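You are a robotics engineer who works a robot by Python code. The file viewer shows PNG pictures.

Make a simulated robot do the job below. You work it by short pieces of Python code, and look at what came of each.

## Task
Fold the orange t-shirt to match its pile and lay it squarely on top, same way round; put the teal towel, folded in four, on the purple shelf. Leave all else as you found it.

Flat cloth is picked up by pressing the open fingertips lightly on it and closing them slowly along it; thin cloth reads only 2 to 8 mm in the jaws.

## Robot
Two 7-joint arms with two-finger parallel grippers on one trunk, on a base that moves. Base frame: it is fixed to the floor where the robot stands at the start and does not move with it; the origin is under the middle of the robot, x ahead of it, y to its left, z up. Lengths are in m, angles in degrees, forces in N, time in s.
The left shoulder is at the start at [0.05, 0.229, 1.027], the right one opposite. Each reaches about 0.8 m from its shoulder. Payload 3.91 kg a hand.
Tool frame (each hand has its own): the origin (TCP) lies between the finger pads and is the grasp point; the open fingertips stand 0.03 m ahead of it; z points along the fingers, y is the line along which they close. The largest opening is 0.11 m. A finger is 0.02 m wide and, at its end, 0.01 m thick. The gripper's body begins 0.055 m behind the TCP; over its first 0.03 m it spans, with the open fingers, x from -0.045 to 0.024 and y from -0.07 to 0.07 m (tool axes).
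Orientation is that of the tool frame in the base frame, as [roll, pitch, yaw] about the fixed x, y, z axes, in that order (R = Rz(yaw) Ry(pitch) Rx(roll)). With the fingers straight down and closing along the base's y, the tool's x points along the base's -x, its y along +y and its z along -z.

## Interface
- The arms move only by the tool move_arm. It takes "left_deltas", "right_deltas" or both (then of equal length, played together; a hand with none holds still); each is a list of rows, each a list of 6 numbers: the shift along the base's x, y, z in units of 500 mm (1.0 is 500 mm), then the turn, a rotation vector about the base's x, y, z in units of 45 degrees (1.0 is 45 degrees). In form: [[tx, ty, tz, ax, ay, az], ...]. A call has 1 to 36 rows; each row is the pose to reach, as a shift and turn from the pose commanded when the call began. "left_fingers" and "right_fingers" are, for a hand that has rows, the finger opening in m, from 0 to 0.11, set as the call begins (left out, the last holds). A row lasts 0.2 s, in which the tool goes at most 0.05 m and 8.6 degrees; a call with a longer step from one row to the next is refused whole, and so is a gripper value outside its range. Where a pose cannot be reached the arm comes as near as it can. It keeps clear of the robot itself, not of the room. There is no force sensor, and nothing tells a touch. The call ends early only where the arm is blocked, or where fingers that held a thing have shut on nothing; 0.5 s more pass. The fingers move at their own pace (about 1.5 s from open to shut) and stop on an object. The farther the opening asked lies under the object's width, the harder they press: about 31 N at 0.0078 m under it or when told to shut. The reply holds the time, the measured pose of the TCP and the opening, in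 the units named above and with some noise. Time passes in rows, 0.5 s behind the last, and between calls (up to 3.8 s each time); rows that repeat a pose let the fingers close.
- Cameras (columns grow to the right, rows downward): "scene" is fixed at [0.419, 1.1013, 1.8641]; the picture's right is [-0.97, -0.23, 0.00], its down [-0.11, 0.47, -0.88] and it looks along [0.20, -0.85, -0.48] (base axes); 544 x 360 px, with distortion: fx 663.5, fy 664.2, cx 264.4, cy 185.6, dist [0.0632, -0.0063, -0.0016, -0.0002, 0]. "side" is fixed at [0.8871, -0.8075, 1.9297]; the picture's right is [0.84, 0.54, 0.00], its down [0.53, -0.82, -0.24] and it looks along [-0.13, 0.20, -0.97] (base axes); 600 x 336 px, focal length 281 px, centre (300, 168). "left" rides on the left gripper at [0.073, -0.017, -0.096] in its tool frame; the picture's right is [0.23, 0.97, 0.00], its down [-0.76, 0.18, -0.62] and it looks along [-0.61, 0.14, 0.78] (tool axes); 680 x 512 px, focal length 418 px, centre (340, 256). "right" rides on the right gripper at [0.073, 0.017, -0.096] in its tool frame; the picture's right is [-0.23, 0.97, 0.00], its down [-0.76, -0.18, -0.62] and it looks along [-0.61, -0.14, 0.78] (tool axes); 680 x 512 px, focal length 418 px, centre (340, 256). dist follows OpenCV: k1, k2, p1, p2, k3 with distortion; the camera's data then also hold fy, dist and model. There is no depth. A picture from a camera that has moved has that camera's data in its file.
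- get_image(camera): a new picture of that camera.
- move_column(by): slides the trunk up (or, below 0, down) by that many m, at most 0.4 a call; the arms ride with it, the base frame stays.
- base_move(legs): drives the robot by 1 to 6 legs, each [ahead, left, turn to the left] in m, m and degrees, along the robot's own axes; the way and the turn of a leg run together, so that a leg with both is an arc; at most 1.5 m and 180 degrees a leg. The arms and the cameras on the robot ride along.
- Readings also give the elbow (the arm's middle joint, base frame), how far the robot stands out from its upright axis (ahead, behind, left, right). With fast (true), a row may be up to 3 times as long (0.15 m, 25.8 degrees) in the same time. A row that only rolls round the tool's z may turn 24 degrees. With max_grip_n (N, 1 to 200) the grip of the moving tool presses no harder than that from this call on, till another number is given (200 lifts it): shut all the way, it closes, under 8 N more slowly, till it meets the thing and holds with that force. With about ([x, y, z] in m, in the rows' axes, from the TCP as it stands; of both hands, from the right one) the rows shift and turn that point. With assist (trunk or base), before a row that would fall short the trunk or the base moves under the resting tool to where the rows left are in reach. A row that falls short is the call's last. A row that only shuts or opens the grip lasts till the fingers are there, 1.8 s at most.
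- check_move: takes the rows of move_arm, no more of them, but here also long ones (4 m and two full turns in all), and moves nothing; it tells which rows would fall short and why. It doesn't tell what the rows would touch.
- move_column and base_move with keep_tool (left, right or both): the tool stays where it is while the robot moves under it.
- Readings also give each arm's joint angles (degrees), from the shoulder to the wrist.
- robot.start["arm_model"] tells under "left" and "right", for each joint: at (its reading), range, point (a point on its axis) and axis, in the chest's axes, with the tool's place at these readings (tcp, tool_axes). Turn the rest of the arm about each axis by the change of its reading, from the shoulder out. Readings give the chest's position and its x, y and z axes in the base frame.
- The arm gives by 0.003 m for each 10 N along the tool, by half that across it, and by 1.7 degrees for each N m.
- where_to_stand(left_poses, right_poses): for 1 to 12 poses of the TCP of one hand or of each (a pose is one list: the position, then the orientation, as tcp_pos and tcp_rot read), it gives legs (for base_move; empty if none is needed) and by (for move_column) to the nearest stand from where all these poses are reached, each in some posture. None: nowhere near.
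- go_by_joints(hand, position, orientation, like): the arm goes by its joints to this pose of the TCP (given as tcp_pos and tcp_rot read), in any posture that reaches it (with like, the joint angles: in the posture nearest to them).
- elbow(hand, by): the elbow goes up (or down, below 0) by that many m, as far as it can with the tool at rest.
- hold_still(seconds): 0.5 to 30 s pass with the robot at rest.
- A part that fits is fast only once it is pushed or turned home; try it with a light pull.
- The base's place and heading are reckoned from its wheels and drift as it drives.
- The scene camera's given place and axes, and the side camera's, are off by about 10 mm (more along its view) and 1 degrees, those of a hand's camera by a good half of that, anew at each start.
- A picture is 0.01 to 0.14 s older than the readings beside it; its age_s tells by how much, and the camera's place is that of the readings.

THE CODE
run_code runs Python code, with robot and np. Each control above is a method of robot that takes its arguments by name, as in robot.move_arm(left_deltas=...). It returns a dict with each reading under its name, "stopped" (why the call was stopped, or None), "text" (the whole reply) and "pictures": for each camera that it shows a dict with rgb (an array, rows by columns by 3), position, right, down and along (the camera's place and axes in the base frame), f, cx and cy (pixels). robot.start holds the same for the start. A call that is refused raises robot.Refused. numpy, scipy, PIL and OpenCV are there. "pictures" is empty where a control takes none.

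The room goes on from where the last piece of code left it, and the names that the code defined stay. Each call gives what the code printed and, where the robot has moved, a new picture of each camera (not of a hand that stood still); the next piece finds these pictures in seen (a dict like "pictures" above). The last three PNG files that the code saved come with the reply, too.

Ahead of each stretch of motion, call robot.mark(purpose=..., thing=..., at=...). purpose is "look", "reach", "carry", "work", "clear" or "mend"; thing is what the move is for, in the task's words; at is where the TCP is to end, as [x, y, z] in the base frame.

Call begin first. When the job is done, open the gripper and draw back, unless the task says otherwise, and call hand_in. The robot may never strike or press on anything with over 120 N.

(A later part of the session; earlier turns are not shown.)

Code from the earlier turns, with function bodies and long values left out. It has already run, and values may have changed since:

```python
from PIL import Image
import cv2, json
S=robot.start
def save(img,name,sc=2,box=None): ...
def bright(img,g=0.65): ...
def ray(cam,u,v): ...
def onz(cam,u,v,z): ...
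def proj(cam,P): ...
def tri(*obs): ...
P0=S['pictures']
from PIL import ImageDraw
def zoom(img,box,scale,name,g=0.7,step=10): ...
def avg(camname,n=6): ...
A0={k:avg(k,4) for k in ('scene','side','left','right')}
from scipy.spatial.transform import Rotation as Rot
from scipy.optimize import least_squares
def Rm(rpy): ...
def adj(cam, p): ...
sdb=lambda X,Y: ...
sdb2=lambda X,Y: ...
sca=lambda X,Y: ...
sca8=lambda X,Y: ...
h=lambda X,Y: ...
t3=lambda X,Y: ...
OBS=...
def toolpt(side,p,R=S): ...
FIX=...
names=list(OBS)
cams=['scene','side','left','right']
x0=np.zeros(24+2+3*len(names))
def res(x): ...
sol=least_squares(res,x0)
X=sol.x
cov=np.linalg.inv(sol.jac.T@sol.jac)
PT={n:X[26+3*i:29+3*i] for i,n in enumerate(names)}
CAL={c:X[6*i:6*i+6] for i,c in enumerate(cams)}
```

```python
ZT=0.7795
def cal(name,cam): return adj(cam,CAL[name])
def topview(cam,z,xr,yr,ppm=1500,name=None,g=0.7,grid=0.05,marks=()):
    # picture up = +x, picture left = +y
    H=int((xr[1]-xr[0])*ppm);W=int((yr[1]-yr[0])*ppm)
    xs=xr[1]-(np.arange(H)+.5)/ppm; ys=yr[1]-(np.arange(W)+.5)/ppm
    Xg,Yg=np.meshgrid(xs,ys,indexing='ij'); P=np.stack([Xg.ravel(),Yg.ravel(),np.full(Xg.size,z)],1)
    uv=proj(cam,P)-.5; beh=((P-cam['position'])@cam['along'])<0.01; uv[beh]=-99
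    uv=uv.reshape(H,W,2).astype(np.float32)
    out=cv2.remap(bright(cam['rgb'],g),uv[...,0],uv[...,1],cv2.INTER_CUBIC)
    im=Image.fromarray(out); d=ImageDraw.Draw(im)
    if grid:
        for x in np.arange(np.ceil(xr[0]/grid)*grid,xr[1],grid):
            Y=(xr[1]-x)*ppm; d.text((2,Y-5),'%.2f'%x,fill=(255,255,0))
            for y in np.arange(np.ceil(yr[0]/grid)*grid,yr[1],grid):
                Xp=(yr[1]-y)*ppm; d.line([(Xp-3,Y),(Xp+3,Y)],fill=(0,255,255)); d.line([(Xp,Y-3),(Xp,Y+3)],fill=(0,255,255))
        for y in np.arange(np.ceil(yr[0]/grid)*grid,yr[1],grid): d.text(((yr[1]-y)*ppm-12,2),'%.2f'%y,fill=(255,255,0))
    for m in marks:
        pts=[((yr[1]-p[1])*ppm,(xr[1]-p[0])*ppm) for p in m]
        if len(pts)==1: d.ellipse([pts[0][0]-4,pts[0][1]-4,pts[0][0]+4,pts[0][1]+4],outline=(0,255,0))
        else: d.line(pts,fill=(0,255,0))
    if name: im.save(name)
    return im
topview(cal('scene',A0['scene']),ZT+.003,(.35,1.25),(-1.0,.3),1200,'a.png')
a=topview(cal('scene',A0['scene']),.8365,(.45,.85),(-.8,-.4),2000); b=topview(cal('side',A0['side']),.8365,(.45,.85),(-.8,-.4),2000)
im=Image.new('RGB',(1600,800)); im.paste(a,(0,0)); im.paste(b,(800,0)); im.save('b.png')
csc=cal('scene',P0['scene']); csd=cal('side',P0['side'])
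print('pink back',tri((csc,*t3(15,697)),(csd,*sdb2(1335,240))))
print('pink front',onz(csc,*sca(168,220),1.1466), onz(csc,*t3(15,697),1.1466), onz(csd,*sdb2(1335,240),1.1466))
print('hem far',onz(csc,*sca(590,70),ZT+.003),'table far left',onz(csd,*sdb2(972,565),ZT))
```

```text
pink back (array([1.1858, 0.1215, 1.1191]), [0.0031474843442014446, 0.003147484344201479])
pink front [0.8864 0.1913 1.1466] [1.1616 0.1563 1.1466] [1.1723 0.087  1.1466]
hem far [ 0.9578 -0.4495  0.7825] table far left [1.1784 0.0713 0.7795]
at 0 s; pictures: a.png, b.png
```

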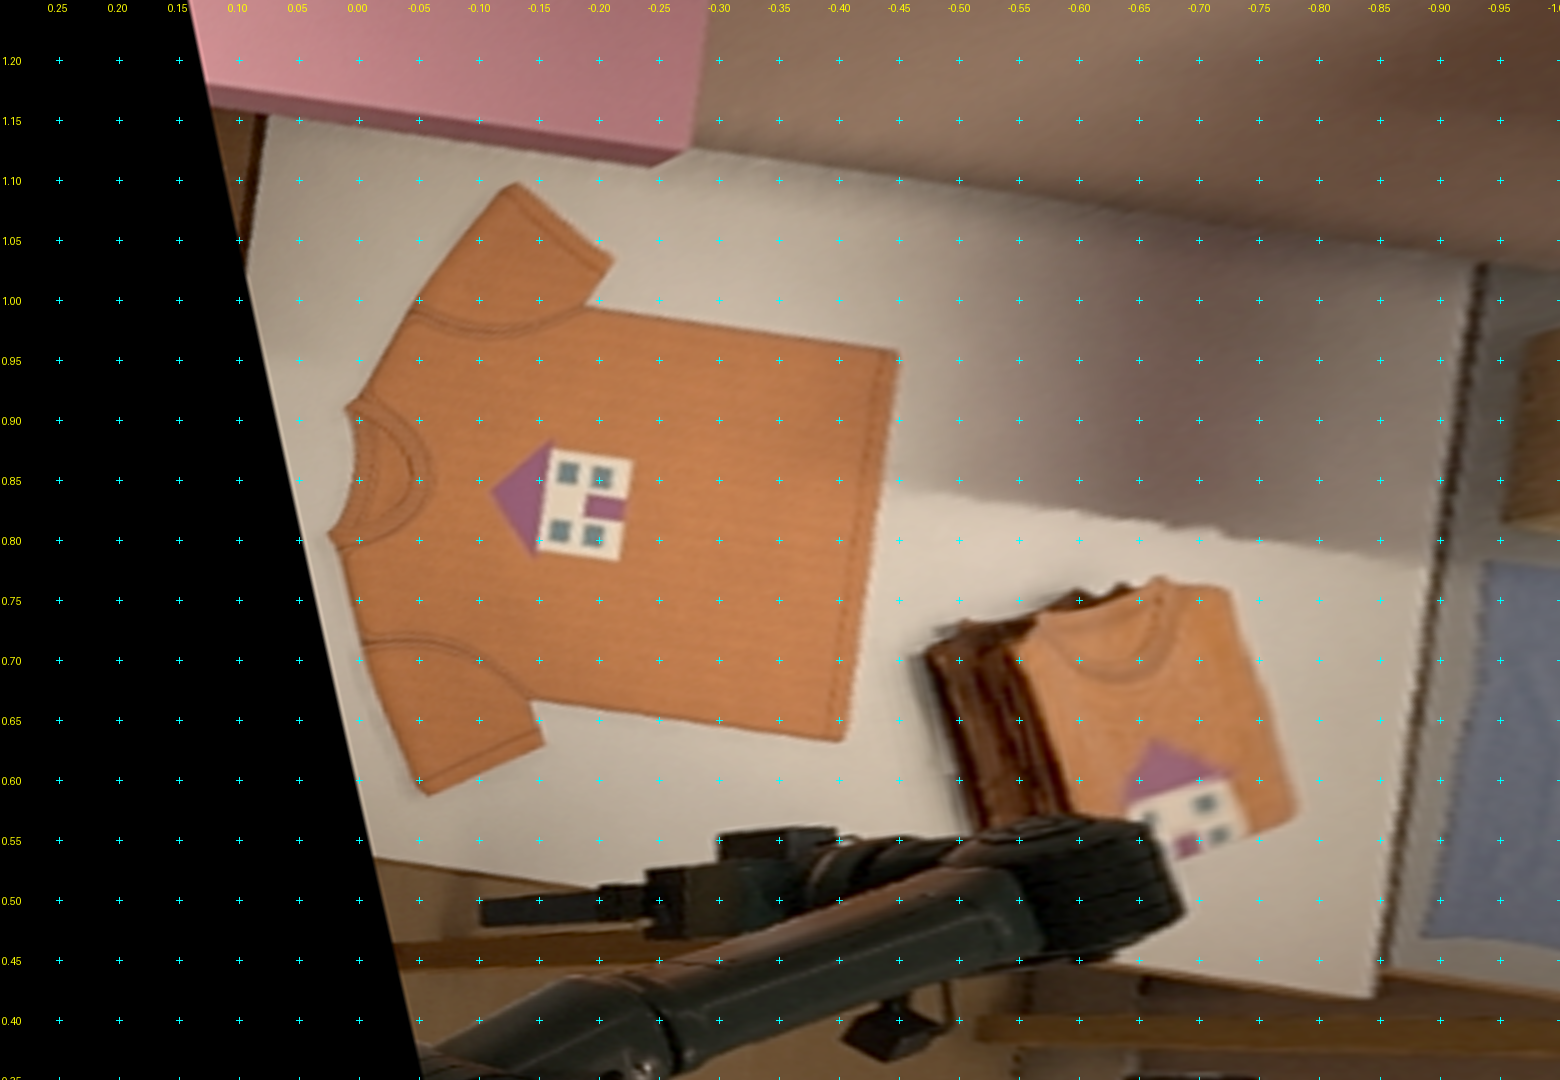

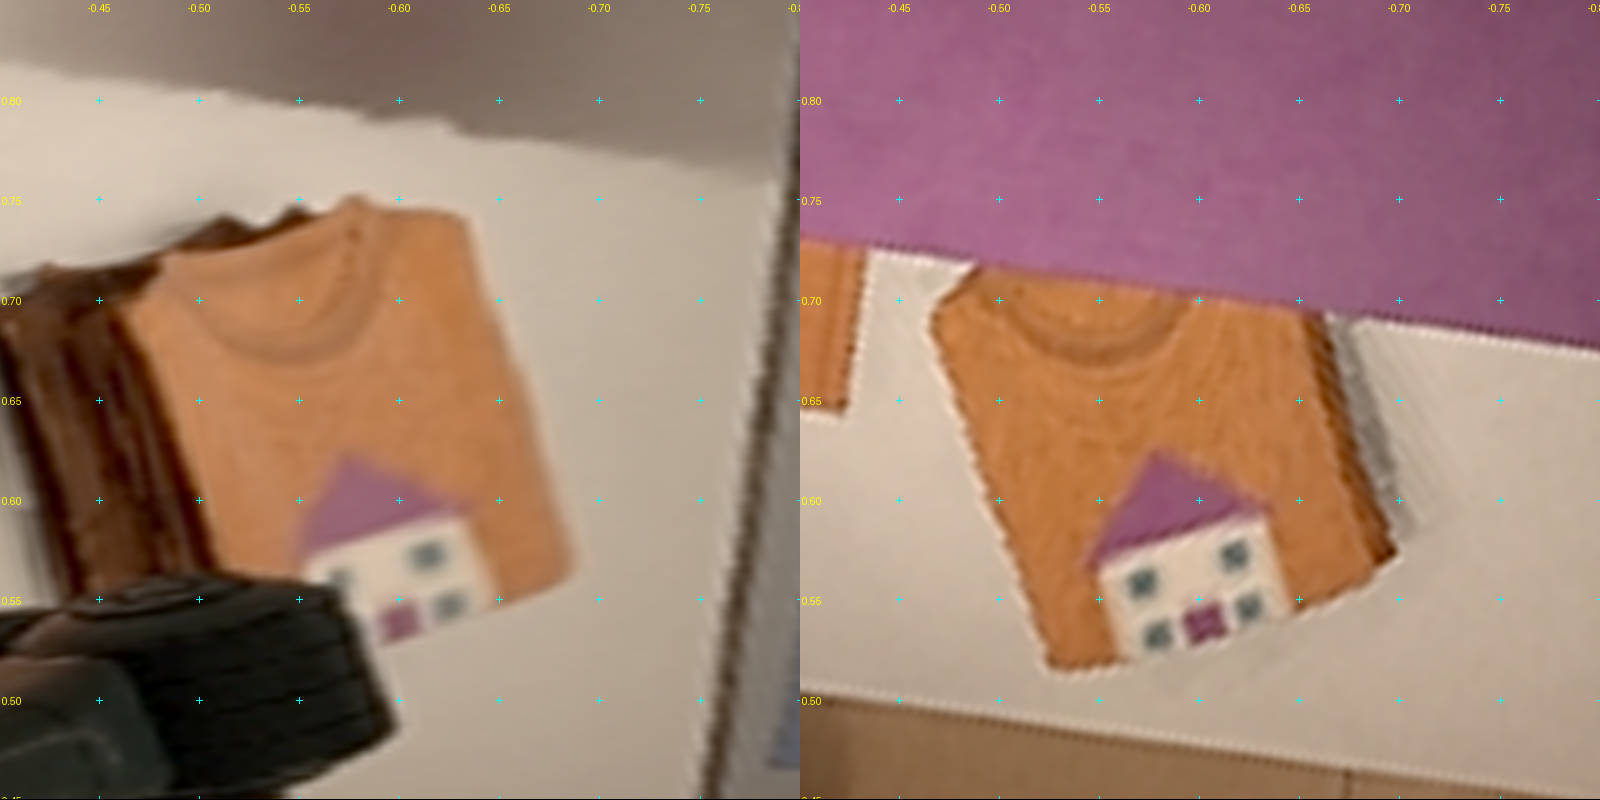

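```python
zoom(A0['side']['rgb'],(130,0,340,120),7,'a.png',g=0.45)
zoom(A0['scene']['rgb'],(330,110,544,360),5,'b.png',g=0.45)
TH=np.arctan2(PT['tab_nl'][0]-PT['tab_nr'][0],PT['tab_nl'][1]-PT['tab_nr'][1]); print(np.degrees(TH))
EA=np.array([np.sin(TH),np.cos(TH),0]); EB=np.array([np.cos(TH),-np.sin(TH),0]); EZ=np.array([0,0,1.])
def W(a,b,z): return a*EA+b*EB+z*EZ
def AB(p): p=np.array(p); return np.array([p@EA,p@EB,p[2]])
for n in names: print(n,AB(PT[n]))
for z,uv in ((0.03,sdb(190,400)),(0.03,sdb(325,205)),(0.03,sdb(25,300))): print(onz(csd,*uv,z))
print(proj(csc,[[0,0,1.027],[.1,0,1.027],[.15,0,1.027],[.2,0,1.027],[.15,0,.85]]))
AM=S['arm_model']
def fk(side,q):
    m=AM[side]; R=np.eye(3); t=np.zeros(3); pts=[];axs=[]
    for i in range(7):
        p=np.array(m['point'][i]); ax=np.array(m['axis'][i]); ax=ax/np.linalg.norm(ax)
        pts.append(R@p+t); axs.append(R@ax)
        Ri=Rot.from_rotvec(ax*np.radians(q[i]-m['at'][i])).as_matrix()
        t=t+R@(p-Ri@p); R=R@Ri
    return R@np.array(m['tcp'])+t, R@np.array(m['tool_axes']).T, np.array(pts), np.array(axs)
print(fk('left',S['left_joint angles'])[:2])
import inspect; print([m for m in dir(robot) if not m.startswith('_')])
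```

```text
8.110316545250642
slv_n_top [0.0276 0.5873 0.7826]
slv_n_bot [-0.0638  0.644   0.7826]
pit_n [-0.0467  0.6797  0.7824]
neck_n [0.1395 0.7937 0.7823]
neck_f [0.1398 0.9005 0.7823]
slv_f_top [0.0301 1.1042 0.7825]
slv_f_bot [-0.0631  1.0521  0.7827]
pit_f [-0.0468  1.0133  0.7823]
hem_n [-0.3092  0.6818  0.7825]
roof [0.012  0.8474 0.7825]
roof_n [-0.0344  0.7966  0.7825]
roof_f [-0.0343  0.8995  0.7826]
hb_n [-0.1027  0.805   0.7826]
hb_f [-0.1029  0.8891  0.7825]
w1 [-0.0507  0.8228  0.7826]
w2 [-0.079   0.8228  0.7826]
w3 [-0.0511  0.8717  0.7826]
w4 [-0.0796  0.8719  0.7826]
tab_nl [0.2328 0.5338 0.7795]
tab_nr [-0.7814  0.5338  0.7795]
pw3 [-0.5301  0.6529  0.8352]
pw4 [-0.5413  0.6287  0.8374]
proof [-0.4818  0.6993  0.8362]
sh_fl [-0.3439  0.8392  1.1466]
sh_bl [-0.345   1.1573  1.1467]
sh_fr [-0.7632  0.8421  1.1467]
sh_br [-0.7625  1.1591  1.1465]
bl1 [-0.8151  0.589   0.7802]
bl2 [-1.0758  0.5871  0.7809]
bl3 [-1.0868  0.9096  0.7764]
bl4 [-0.8247  0.9103  0.7786]
[ 0.0515 -0.1371  0.03  ]
[0.0422 0.1331 0.03  ]
[-0.1659 -0.1352  0.03  ]
[[617.1895 313.7014]
 [559.1225 305.7778]
 [531.0355 301.961 ]
 [503.5361 298.2351]
 [515.316  369.682 ]]
(array([ 0.4782,  0.0307, -0.0414]), array([[-1.    ,  0.0017, -0.0048],
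       [ 0.0017,  1.    , -0.0042],
       [ 0.0048, -0.0042, -1.    ]]))
['Refused', 'start']
at 0 s; pictures: a.png, b.png
```

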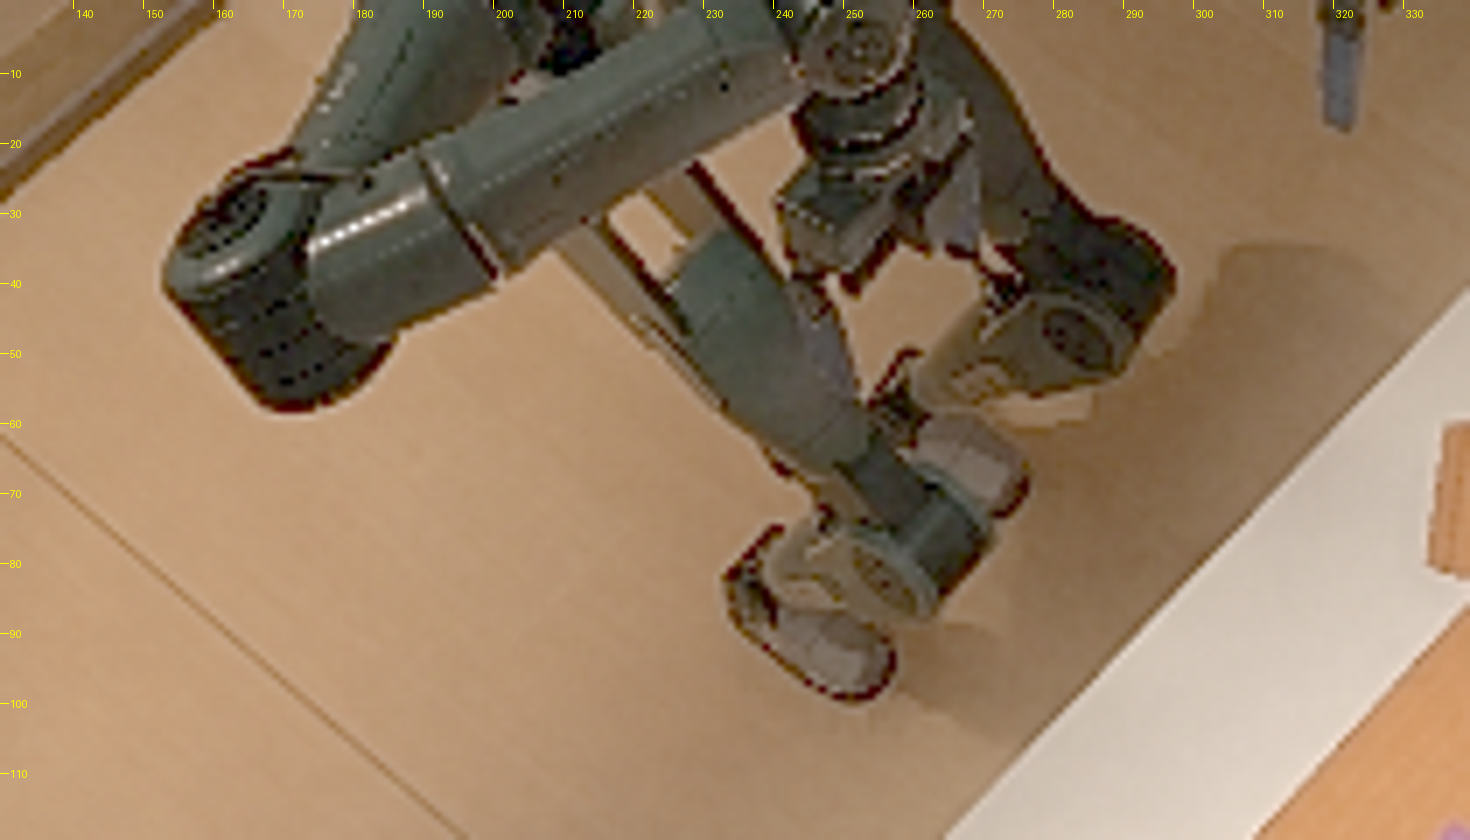

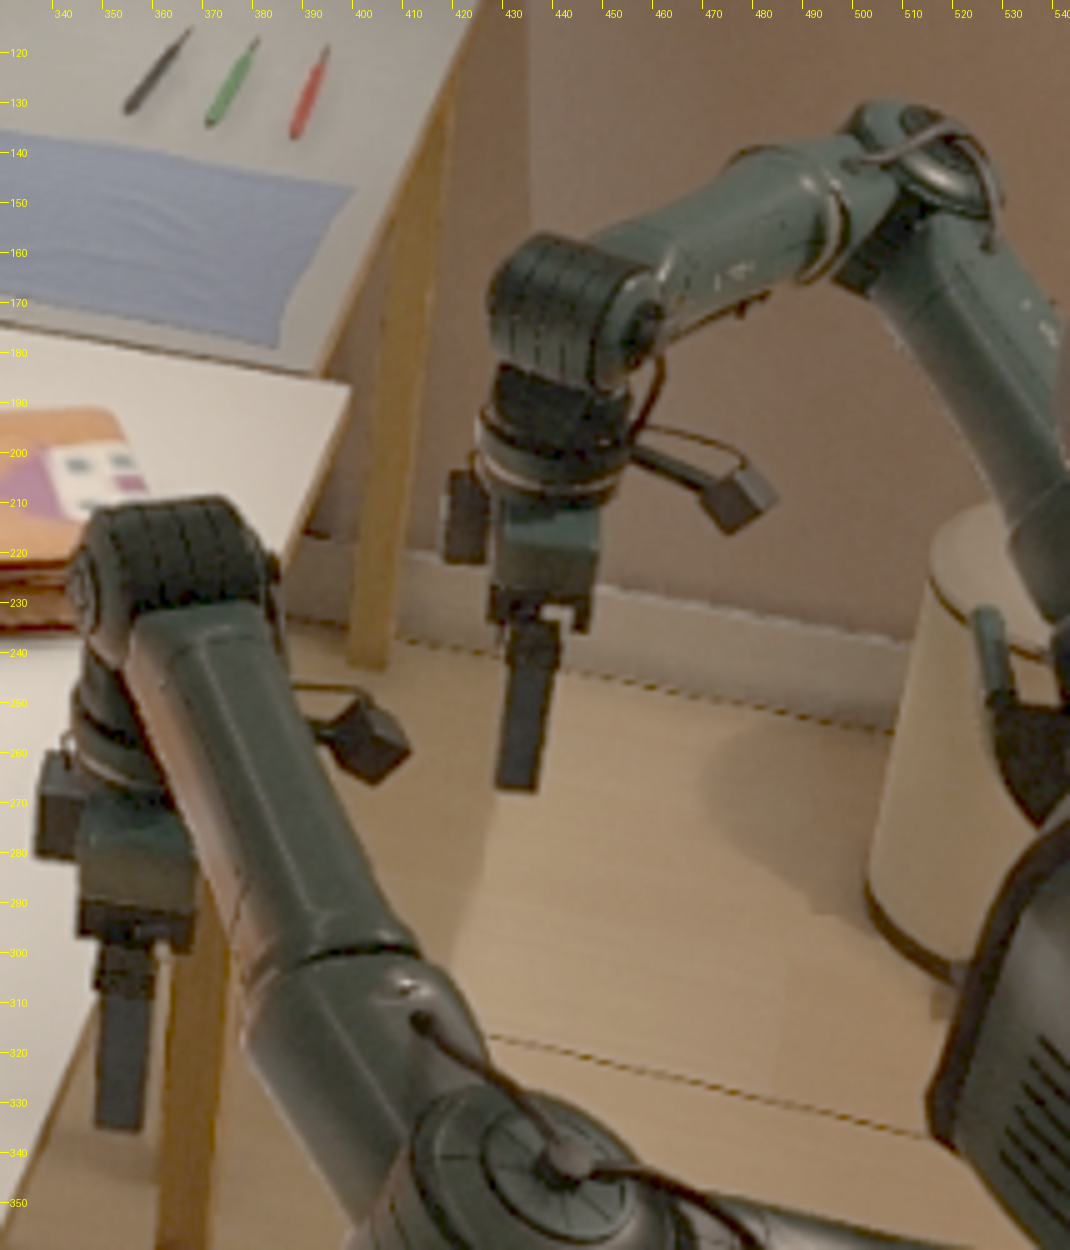

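```python
def ori(xdir_deg,tilt=0,tilt_dir_deg=0):
    """fingers down, tool x toward angle xdir (0=+b, 90=+a); then fingers tipped by tilt toward tilt_dir"""
    d=lambda t:np.cos(np.radians(t))*EB+np.sin(np.radians(t))*EA
    x=d(xdir_deg); z=-EZ; R=np.stack([x,np.cross(z,x),z],1)
    ax=np.cross(-EZ,d(tilt_dir_deg))
    return Rot.from_rotvec(ax*np.radians(tilt)).as_matrix()@R
def rpy(R): return Rot.from_matrix(R).as_euler('xyz',degrees=True)
def ik(side,p,R,base,q0,elbow_up=0.0):
    # base: x,y,heading,chest z
    Rb=Rm([0,0,base[2]]); pc=Rb.T@(np.array(p)-[base[0],base[1],base[3]]); Rc=Rb.T@R
    rg=np.array(AM[side]['range']); mid=rg.mean(1); hw=(rg[:,1]-rg[:,0])/2
    def f(q):
        t,Rq,pts,_=fk(side,q)
        return np.r_[(t-pc)*1000,Rot.from_matrix(Rq@Rc.T).as_rotvec()*300,((q-mid)/hw)**3*1.0]
    s=least_squares(f,np.clip(q0,rg[:,0]+1,rg[:,1]-1),bounds=(rg[:,0],rg[:,1]),max_nfev=60)
    t,Rq,pts,_=fk(side,s.x); err=np.linalg.norm(f(s.x)[:6])
    el=Rb@pts[3]+[base[0],base[1],base[3]]; wr=Rb@pts[5]+[base[0],base[1],base[3]]
    return s.x,err,AB(el),AB(wr)
def scan(base,seq):
    q={s:np.array(S[s+'_joint angles'],float) for s in('left','right')}
    for name,Lp,Rp in seq:
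        for s,P in (('left',Lp),('right',Rp)):
            if P is None: continue
            q[s],e,el,wr=ik(s,W(*P[0]),P[1],base,q[s]); print('%-10s %-5s'%(name,s),np.round(q[s]).astype(int),'err %.1f'%e,'el',el.round(2),'wr',wr.round(2))
zt=ZT+.03
seq=[('pinch1',((.085,.76,zt),ori(-90)),((-.285,.76,zt),ori(90))),
('top1',((.11,.80,zt+.17),ori(-90)),((-.26,.80,zt+.17),ori(90))),
('lay1',((.11,.60,zt),ori(-90,45,0)),((-.26,.60,zt),ori(90,45,0))),
('pinch2',((.11,.775,zt),ori(-90)),((-.26,.775,zt),ori(90))),
('top2',((.11,.61,zt+.17),ori(-90)),((-.26,.61,zt+.17),ori(90))),
('lay2',((.11,.775,zt),ori(-90,25,180)),((-.26,.775,zt),ori(90,25,180))),
('pinch3',((-.06,.62,zt),ori(0,25,0)),((-.06,.755,zt),ori(0))),
('top3',((-.06,.62,zt+.26),ori(0,25,0)),((-.06,.755,zt+.26),ori(0))),
]
p=W(-.2,.27,0); print(p)
scan((p[0],p[1],0,1.13),seq)
```

```text
[ 0.2391 -0.2361  0.    ]
pinch1     left  [ 78  37 -96  80 -97  76 -54] err 0.0 el [0.24 0.51 1.08] wr [0.08 0.76 1.  ]
pinch1     right [  79   35  -98   93 -100   76  -22] err 0.0 el [-0.55  0.63  1.08] wr [-0.28  0.76  1.  ]
top1       left  [ 101   35 -102   71  -79   88  -63] err 0.0 el [0.23 0.52 1.18] wr [0.11 0.8  1.17]
top1       right [ 104   29 -103   85  -78   85  -28] err 0.0 el [-0.51  0.64  1.19] wr [-0.26  0.8   1.17]
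lay1       left  [ -23   24    1  135 -163   65  -81] err 0.0 el [0.15 0.18 0.86] wr [0.11 0.47 0.94]
lay1       right [  90    9 -139  135 -153   97   62] err 0.0 el [-0.41  0.66  1.12] wr [-0.26  0.47  0.94]
pinch2     left  [  69   37  -80   74 -105   83  -61] err 0.0 el [0.24 0.51 1.04] wr [0.11 0.77 1.  ]
pinch2     right [ 80  30 -99  87 -98  76 -23] err 0.0 el [-0.52  0.64  1.08] wr [-0.26  0.77  1.  ]
top2       left  [104  64 -99 121 -82  90 -41] err 0.0 el [0.32 0.4  1.16] wr [0.11 0.61 1.17]
top2       right [ 109   38 -101  127  -78   82    5] err 0.0 el [-0.56  0.62  1.21] wr [-0.26  0.61  1.17]
lay2       left  [  80   17 -104   36  -78   97  -79] err 0.0 el [0.15 0.57 1.07] wr [0.11 0.86 0.98]
lay2       right [  80   20 -103   60  -71   89  -44] err 0.0 el [-0.46  0.65  1.08] wr [-0.26  0.86  0.98]
pinch3     left  [  73   36 -105  127 -142   79   93] err 0.0 el [0.23 0.51 1.05] wr [-0.06  0.54  0.98]
pinch3     right [ 78  -5 -98  57 -96  78  71] err 0.0 el [-0.33  0.64  1.06] wr [-0.06  0.75  1.  ]
top3       left  [121  37 -96 131 -88  82  86] err 0.0 el [0.23 0.48 1.26] wr [-0.06  0.54  1.24]
top3       right [ 112   -5 -101   57  -65   92   69] err 0.0 el [-0.33  0.63  1.24] wr [-0.06  0.75  1.26]
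at 0 s; pictures: none, as the robot has not moved
```

```python
LAST={'r':S}
def show(r):
    LAST['r']=r
    print('t',r['t'],'stopped',r['stopped'],'base',r['robot x, y, heading'],'chest',r['chest position'])
    for s in('left','right'):
        print(' ',s,'ab',AB(r[s+'_tcp_pos']),'rot',r[s+'_tcp_rot'],'w',r[s+'_width'],'q',r[s+'_joint angles'],'el',AB(r[s+'_elbow']).round(2))
    return r
robot.mark(purpose='reach',thing='orange t-shirt',at=W(.085,.76,ZT+.03).tolist())
r=show(robot.base_move(legs=[[0.23,-0.225,0]])); print(r['text'])
r=show(robot.move_column(by=0.10,keep_tool='both')); print(r['text'])
```

```text
t 2.7 stopped None base [0.2263, -0.2215, -0.3] chest [0.2277, -0.2206, 1.0272]
  left ab [-0.0909  0.7258  0.9857] rot [-179.8, -0.2, 179.5] w 0.11 q [104.1, 15.0, -82.7, 79.3, -78.0, 103.0, -113.6] el [0.15 0.56 1.1 ]
  right ab [-0.3996  0.6128  0.9642] rot [179.8, 0.2, 180.0] w 0.11 q [127.2, 67.7, -103.8, 128.1, -66.4, 97.6, -120.1] el [-0.67  0.49  1.1 ]
t: 2.7
left_tcp_pos: [0.7057, -0.1924, 0.9857]
left_tcp_rot: [-179.8, -0.2, 179.5]
left_width: 0.11
left_joint angles: [104.1, 15.0, -82.7, 79.3, -78.0, 103.0, -113.6]
left_elbow: [0.5739, 0.0679, 1.1038]
right_tcp_pos: [0.5503, -0.4821, 0.9642]
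right_tcp_rot: [179.8, 0.2, 180.0]
right_width: 0.11
right_joint angles: [127.2, 67.7, -103.8, 128.1, -66.4, 97.6, -120.1]
right_elbow: [0.3861, -0.7299, 1.1049]
trunk travel left (down, up): [-0.247, 0.256]
robot x, y, heading: [0.2263, -0.2215, -0.3]
stands out: [0.52, 0.3, 0.36, 0.57]
chest position: [0.2277, -0.2206, 1.0272]
chest axes: [[1.0, -0.0049, 0.0], [0.0049, 1.0, -0.0002], [0.0, 0.0002, 1.0]]
t 4.9 stopped None base [0.2266, -0.2218, -0.3] chest [0.2278, -0.2209, 1.1268]
  left ab [-0.0916  0.7261  0.9857] rot [-179.7, -0.2, 179.6] w 0.11 q [95.3, 17.4, -88.3, 85.6, -84.9, 93.4, -111.6] el [0.16 0.56 1.16]
  right ab [-0.4002  0.6128  0.9637] rot [179.7, 0.1, -179.9] w 0.11 q [115.7, 70.3, -112.1, 133.8, -82.4, 85.5, -118.9] el [-0.67  0.49  1.17]
t: 4.9
left_tcp_pos: [0.7059, -0.1931, 0.9857]
left_tcp_rot: [-179.7, -0.2, 179.6]
left_width: 0.11
left_joint angles: [95.3, 17.4, -88.3, 85.6, -84.9, 93.4, -111.6]
left_elbow: [0.5799, 0.0799, 1.1552]
right_tcp_pos: [0.5502, -0.4826, 0.9637]
right_tcp_rot: [179.7, 0.1, -179.9]
right_width: 0.11
right_joint angles: [115.7, 70.3, -112.1, 133.8, -82.4, 85.5, -118.9]
right_elbow: [0.3879, -0.736, 1.1733]
trunk travel left (down, up): [-0.347, 0.156]
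robot x, y, heading: [0.2266, -0.2218, -0.3]
stands out: [0.52, 0.3, 0.36, 0.58]
chest position: [0.2278, -0.2209, 1.1268]
chest axes: [[1.0, -0.005, 0.0], [0.005, 1.0, 0.0], [0.0, 0.0, 1.0]]
at 5 s; pictures: scene, right, left, side
```

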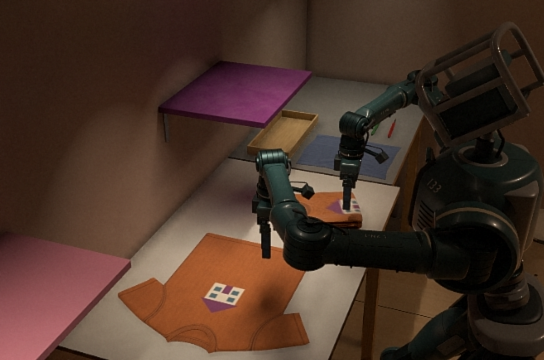

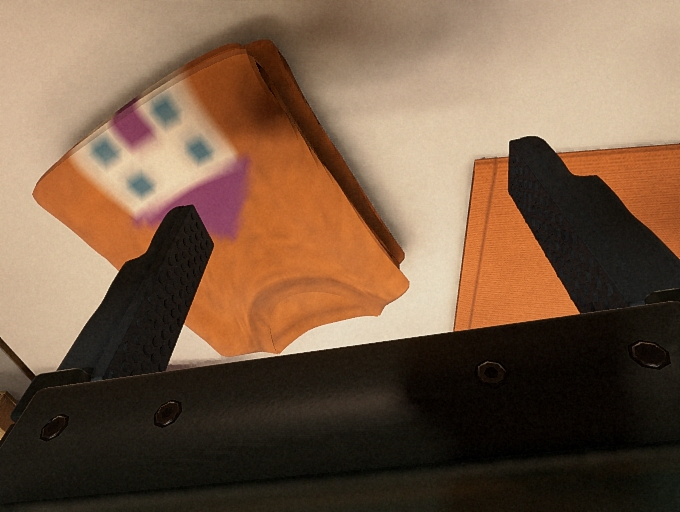

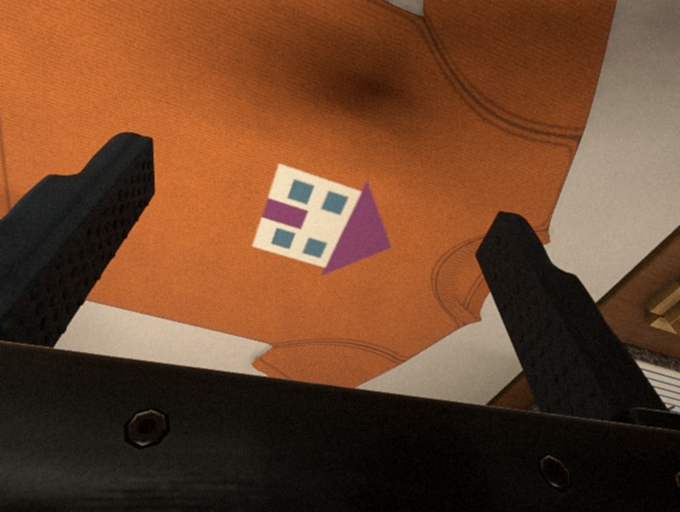

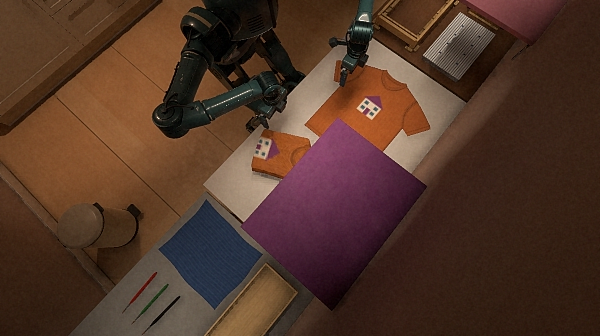

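```python
A1={k:avg(k,3) for k in ('scene','side','left','right')}; R1=LAST['r']
def tv(cam,z,ar,br,ppm=2000,name=None,g=0.7,grid=0.05,marks=()):
    # table axes: picture up = +b, picture left = +a
    H=int((br[1]-br[0])*ppm);Wd=int((ar[1]-ar[0])*ppm)
    bs=br[1]-(np.arange(H)+.5)/ppm; as_=ar[1]-(np.arange(Wd)+.5)/ppm
    Bg,Ag=np.meshgrid(bs,as_,indexing='ij'); P=Ag.reshape(-1,1)*EA+Bg.reshape(-1,1)*EB+z*EZ
    uv=proj(cam,P)-.5; uv[((P-cam['position'])@cam['along'])<0.01]=-99
    uv=uv.reshape(H,Wd,2).astype(np.float32)
    im=Image.fromarray(cv2.remap(bright(cam['rgb'],g),uv[...,0],uv[...,1],cv2.INTER_CUBIC)); d=ImageDraw.Draw(im)
    if grid:
        for b in np.arange(np.ceil(br[0]/grid)*grid,br[1],grid):
            Y=(br[1]-b)*ppm; d.text((2,Y-5),'%.2f'%b,fill=(255,255,0))
            for a in np.arange(np.ceil(ar[0]/grid)*grid,ar[1],grid):
                Xp=(ar[1]-a)*ppm; d.line([(Xp-3,Y),(Xp+3,Y)],fill=(0,255,255)); d.line([(Xp,Y-3),(Xp,Y+3)],fill=(0,255,255))
        for a in np.arange(np.ceil(ar[0]/grid)*grid,ar[1],grid): d.text(((ar[1]-a)*ppm-12,2),'%.2f'%a,fill=(255,255,0))
    for m in marks:
        pts=[((ar[1]-p[0])*ppm,(br[1]-p[1])*ppm) for p in m]
        if len(pts)==1: d.ellipse([pts[0][0]-4,pts[0][1]-4,pts[0][0]+4,pts[0][1]+4],outline=(0,255,0))
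        else: d.line(pts,fill=(0,255,0))
    if name: im.save(name)
    return im
mk=[[AB(PT[n])] for n in names]
tv(cal('left',A1['left']),ZT+.003,(-.4,.25),(.52,1.15),1800,'a.png',marks=mk)
zoom(A1['right']['rgb'],(0,0,680,400),2.4,'b.png',g=0.7,step=50)
zoom(A1['left']['rgb'],(200,0,640,400),3.2,'c.png',g=0.7,step=50)
```

```text
at 5 s; pictures: a.png, b.png, c.png
```

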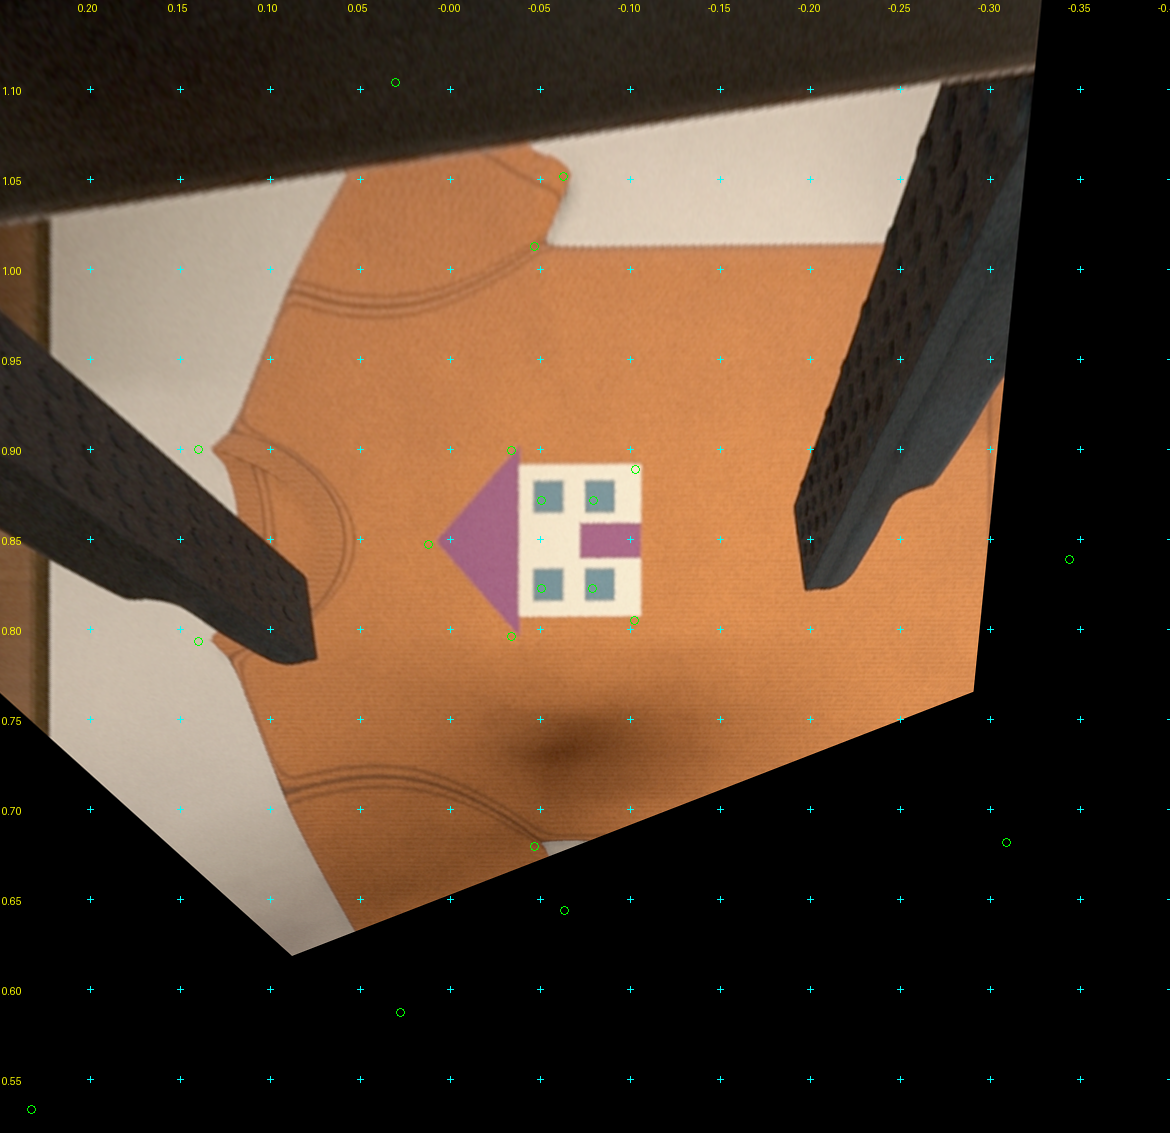

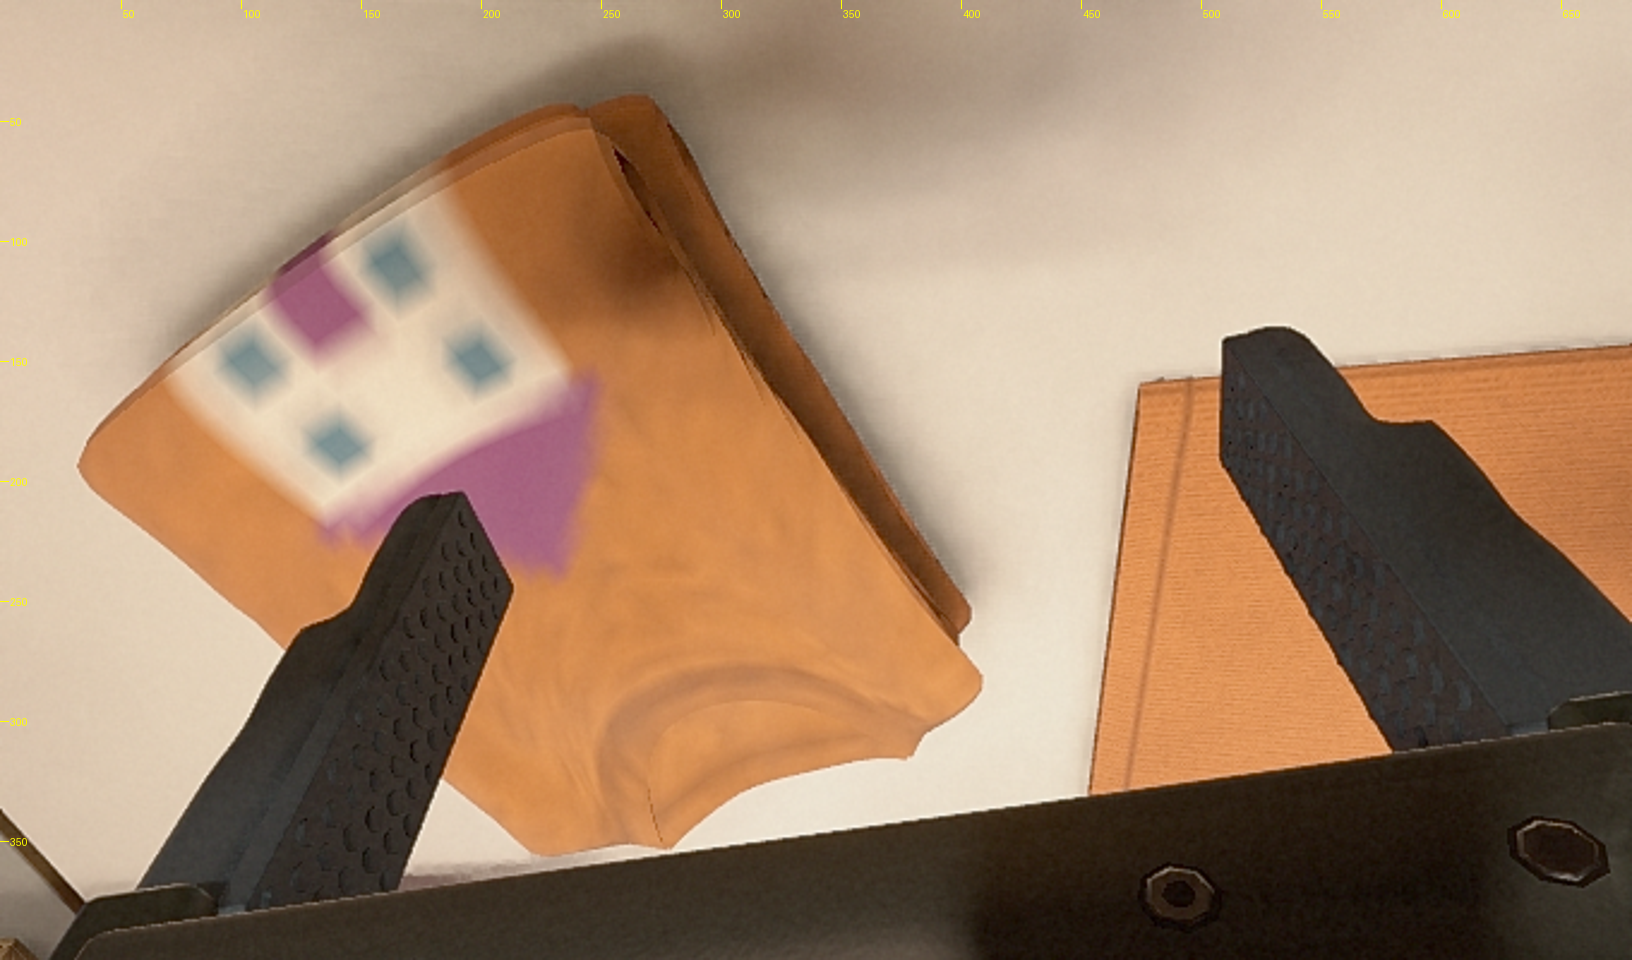

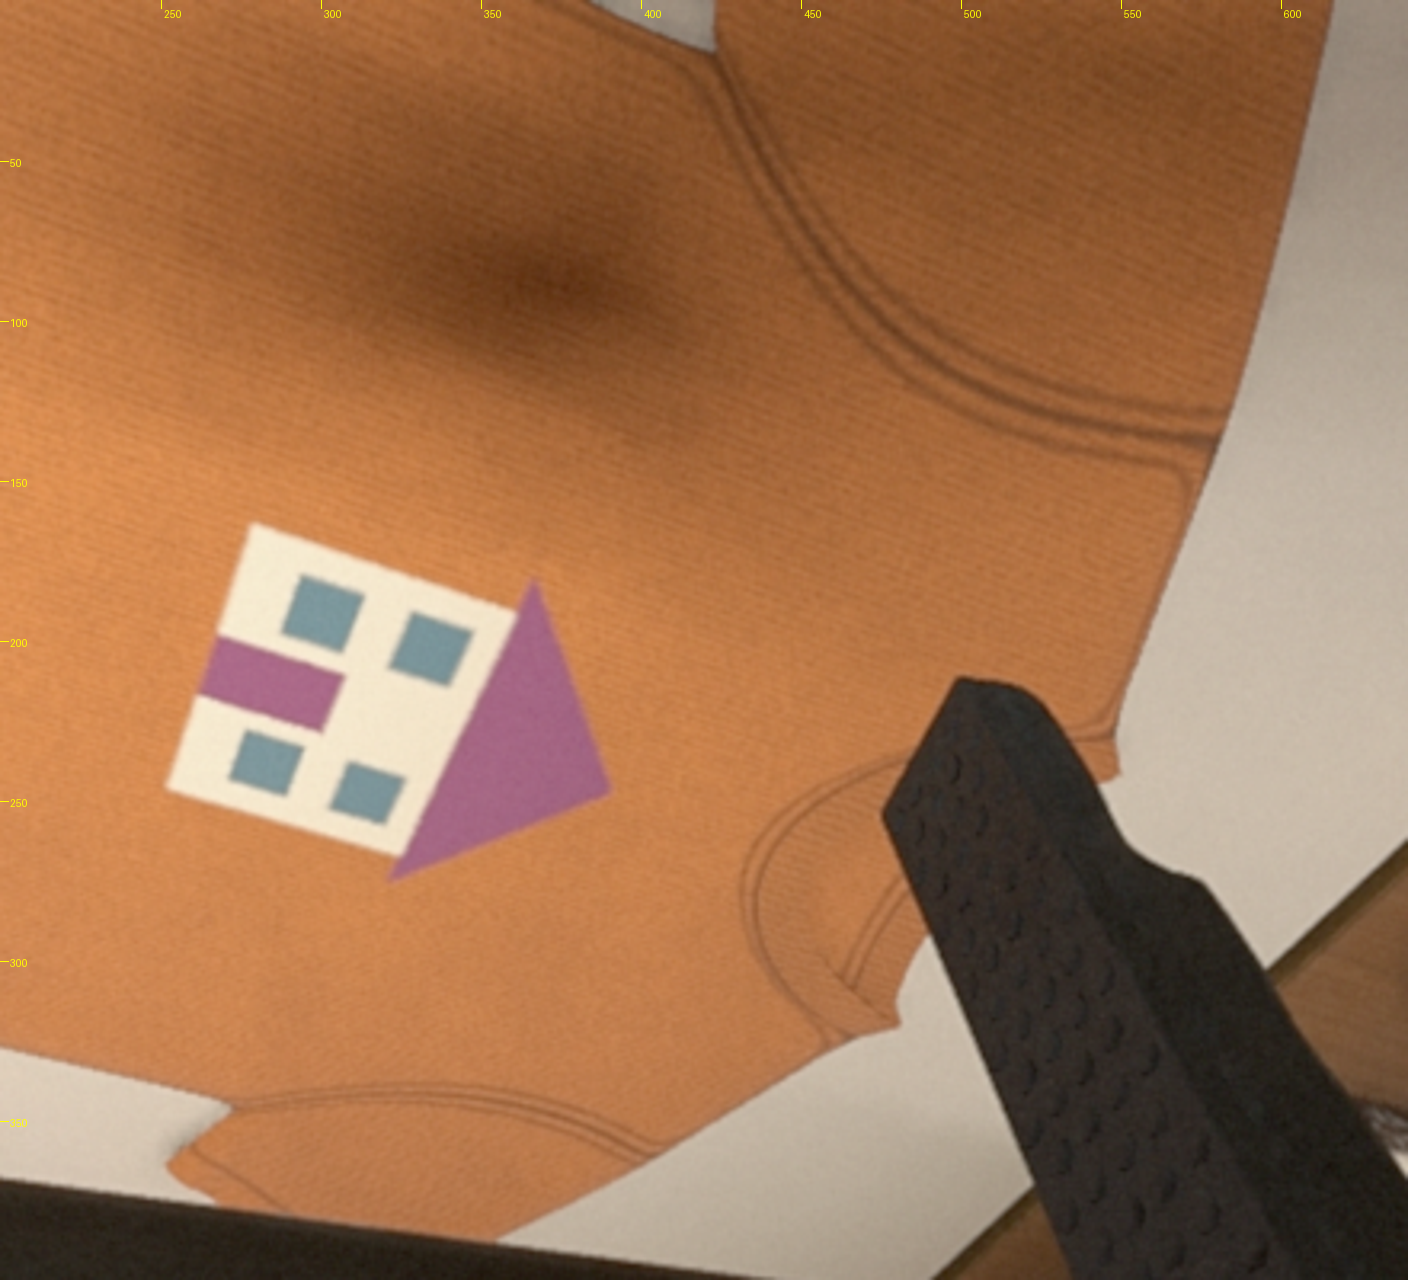

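```python
from scipy.spatial.transform import Slerp
from scipy.interpolate import PchipInterpolator
CMD={}
def sync(r=None,sides=('left','right')):
    r=r or LAST['r']
    for s in sides: CMD[s]=(np.array(r[s+'_tcp_pos'],float),Rm(r[s+'_tcp_rot']))
sync()
def P_(a,b,z,R): return (W(a,b,z),R)
def plan(L=None,R=None,v=0.04,w=8.0,ease=True,n=None):
    """L,R: lists of key poses (same count); smooth rows through them"""
    K={s:[CMD[s]]+k for s,k in(('left',L),('right',R)) if k}
    m=len(next(iter(K.values())))
    seg=[max(max(np.linalg.norm(k[i+1][0]-k[i][0])/v,np.degrees(Rot.from_matrix(k[i+1][1]@k[i][1].T).magnitude())/w) for k in K.values())+1e-3 for i in range(m-1)]
    T=np.r_[0,np.cumsum(seg)]
    N=n or max(1,int(np.ceil(T[-1]+(1.5 if ease else 0))))
    while True:
        u=np.arange(N+1)
        if ease and N>3:
            sp=np.minimum(1,np.minimum(np.arange(N)+1,N-np.arange(N))/2.5); u=np.r_[0,np.cumsum(sp)]
        t=(u/u[-1]*T[-1]).clip(0,T[-1]); out={}; ok=True
        for s,k in K.items():
            p=PchipInterpolator(T,np.array([x[0] for x in k]))(t); r=Slerp(T,Rot.from_matrix(np.array([x[1] for x in k])))(t)
            if np.linalg.norm(np.diff(p,axis=0),axis=1).max()>.049 or np.degrees((r[1:]*r[:-1].inv()).magnitude()).max()>8.5: ok=False
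            out[s]=[(p[i],r[i].as_matrix()) for i in range(1,N+1)]
        if ok: return out
        N+=1
def rows(path,start):
    return [np.r_[(p-start[0])/.5,np.degrees(Rot.from_matrix(R@start[1].T).as_rotvec())/45].tolist() for p,R in path]
def check(pl):
    N=len(next(iter(pl.values()))); idx=np.unique(np.linspace(0,N-1,min(N,36)).round().astype(int))
    r=robot.check_move(**{s+'_deltas':rows([pl[s][i] for i in idx],CMD[s]) for s in pl}); print(N,'rows:',r['text']); return r
def run(pl,lf=None,rf=None,**kw):
    N=len(next(iter(pl.values()))); i=0
    while i<N:
        j=min(N,i+36); a={s+'_deltas':rows(pl[s][i:j],CMD[s]) for s in pl}
        if lf is not None and 'left' in pl: a['left_fingers']=lf
        if rf is not None and 'right' in pl: a['right_fingers']=rf
        r=robot.move_arm(**a,**kw); LAST['r']=r
        if r['stopped']:
            print('STOPPED',r['text']); sync(r,list(pl)); return show(r)
        for s in pl: CMD[s]=pl[s][j-1]
        i=j
    show(r)
    for s in pl: print('  err',s,((np.array(r[s+'_tcp_pos'])-CMD[s][0])*1000).round(1),'mm',round(np.degrees(Rot.from_matrix(Rm(r[s+'_tcp_rot'])@CMD[s][1].T).magnitude()),1),'deg')
    return r
def hold(sides=('left','right'),n=1): return {s:[CMD[s]]*n for s in sides}
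zh=ZT+.03+.025
pl=plan([P_(.06,.755,zh+.07,ori(-105)),P_(.078,.7625,zh,ori(-90))],[P_(-.30,.74,zh+.07,ori(108)),P_(-.288,.7625,zh,ori(90))])
r=check(pl)
```

```text
14 rows: every row is in reach
at 5 s; pictures: scene, side
```

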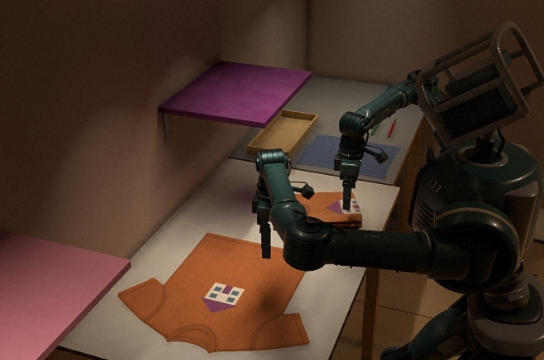

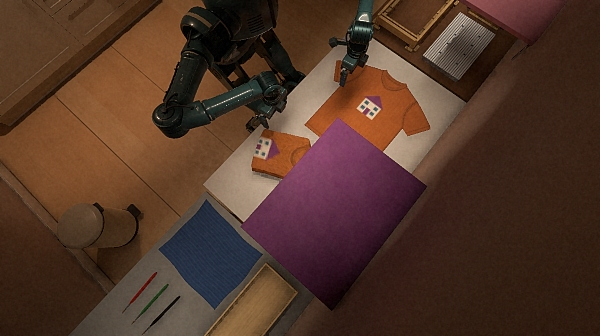

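```python
robot.mark(purpose='reach',thing='orange t-shirt',at=W(.078,.7625,ZT+.03).tolist())
r=run(pl,.05,.05)
A2={k:avg(k,3) for k in ('left','right')}; R2=r
a=tv(cal('left',A2['left']),ZT,(.0,.25),(.62,.9),2800,marks=mk+[[(.078,.7625)]]); b=tv(cal('right',A2['right']),ZT,(-.45,-.2),(.62,.9),2800,marks=mk+[[(-.288,.7625)]])
def side_by(ims,name):
    im=Image.new('RGB',(sum(i.width for i in ims),max(i.height for i in ims))); x=0
    for i in ims: im.paste(i,(x,0)); x+=i.width
    im.save(name)
side_by([a,b],'a.png')
```

```text
t 8.3 stopped None base [0.2266, -0.2218, -0.3] chest [0.228, -0.2211, 1.1261]
  left ab [0.0779 0.7627 0.8344] rot [179.8, 0.0, -98.2] w 0.0496 q [81.3, 34.0, -95.0, 77.9, -94.9, 79.0, -53.2] el [0.24 0.52 1.08]
  right ab [-0.288   0.7634  0.8343] rot [-179.7, 0.2, 82.0] w 0.0499 q [96.2, 33.3, -117.7, 91.4, -84.7, 66.0, -26.6] el [-0.52  0.62  1.15]
  err left [ 0.2 -0.1 -0.1] mm 0.2 deg
  err right [ 0.9 -0.1 -0.2] mm 0.4 deg
at 8 s; pictures: scene, right, left, side, a.png
```

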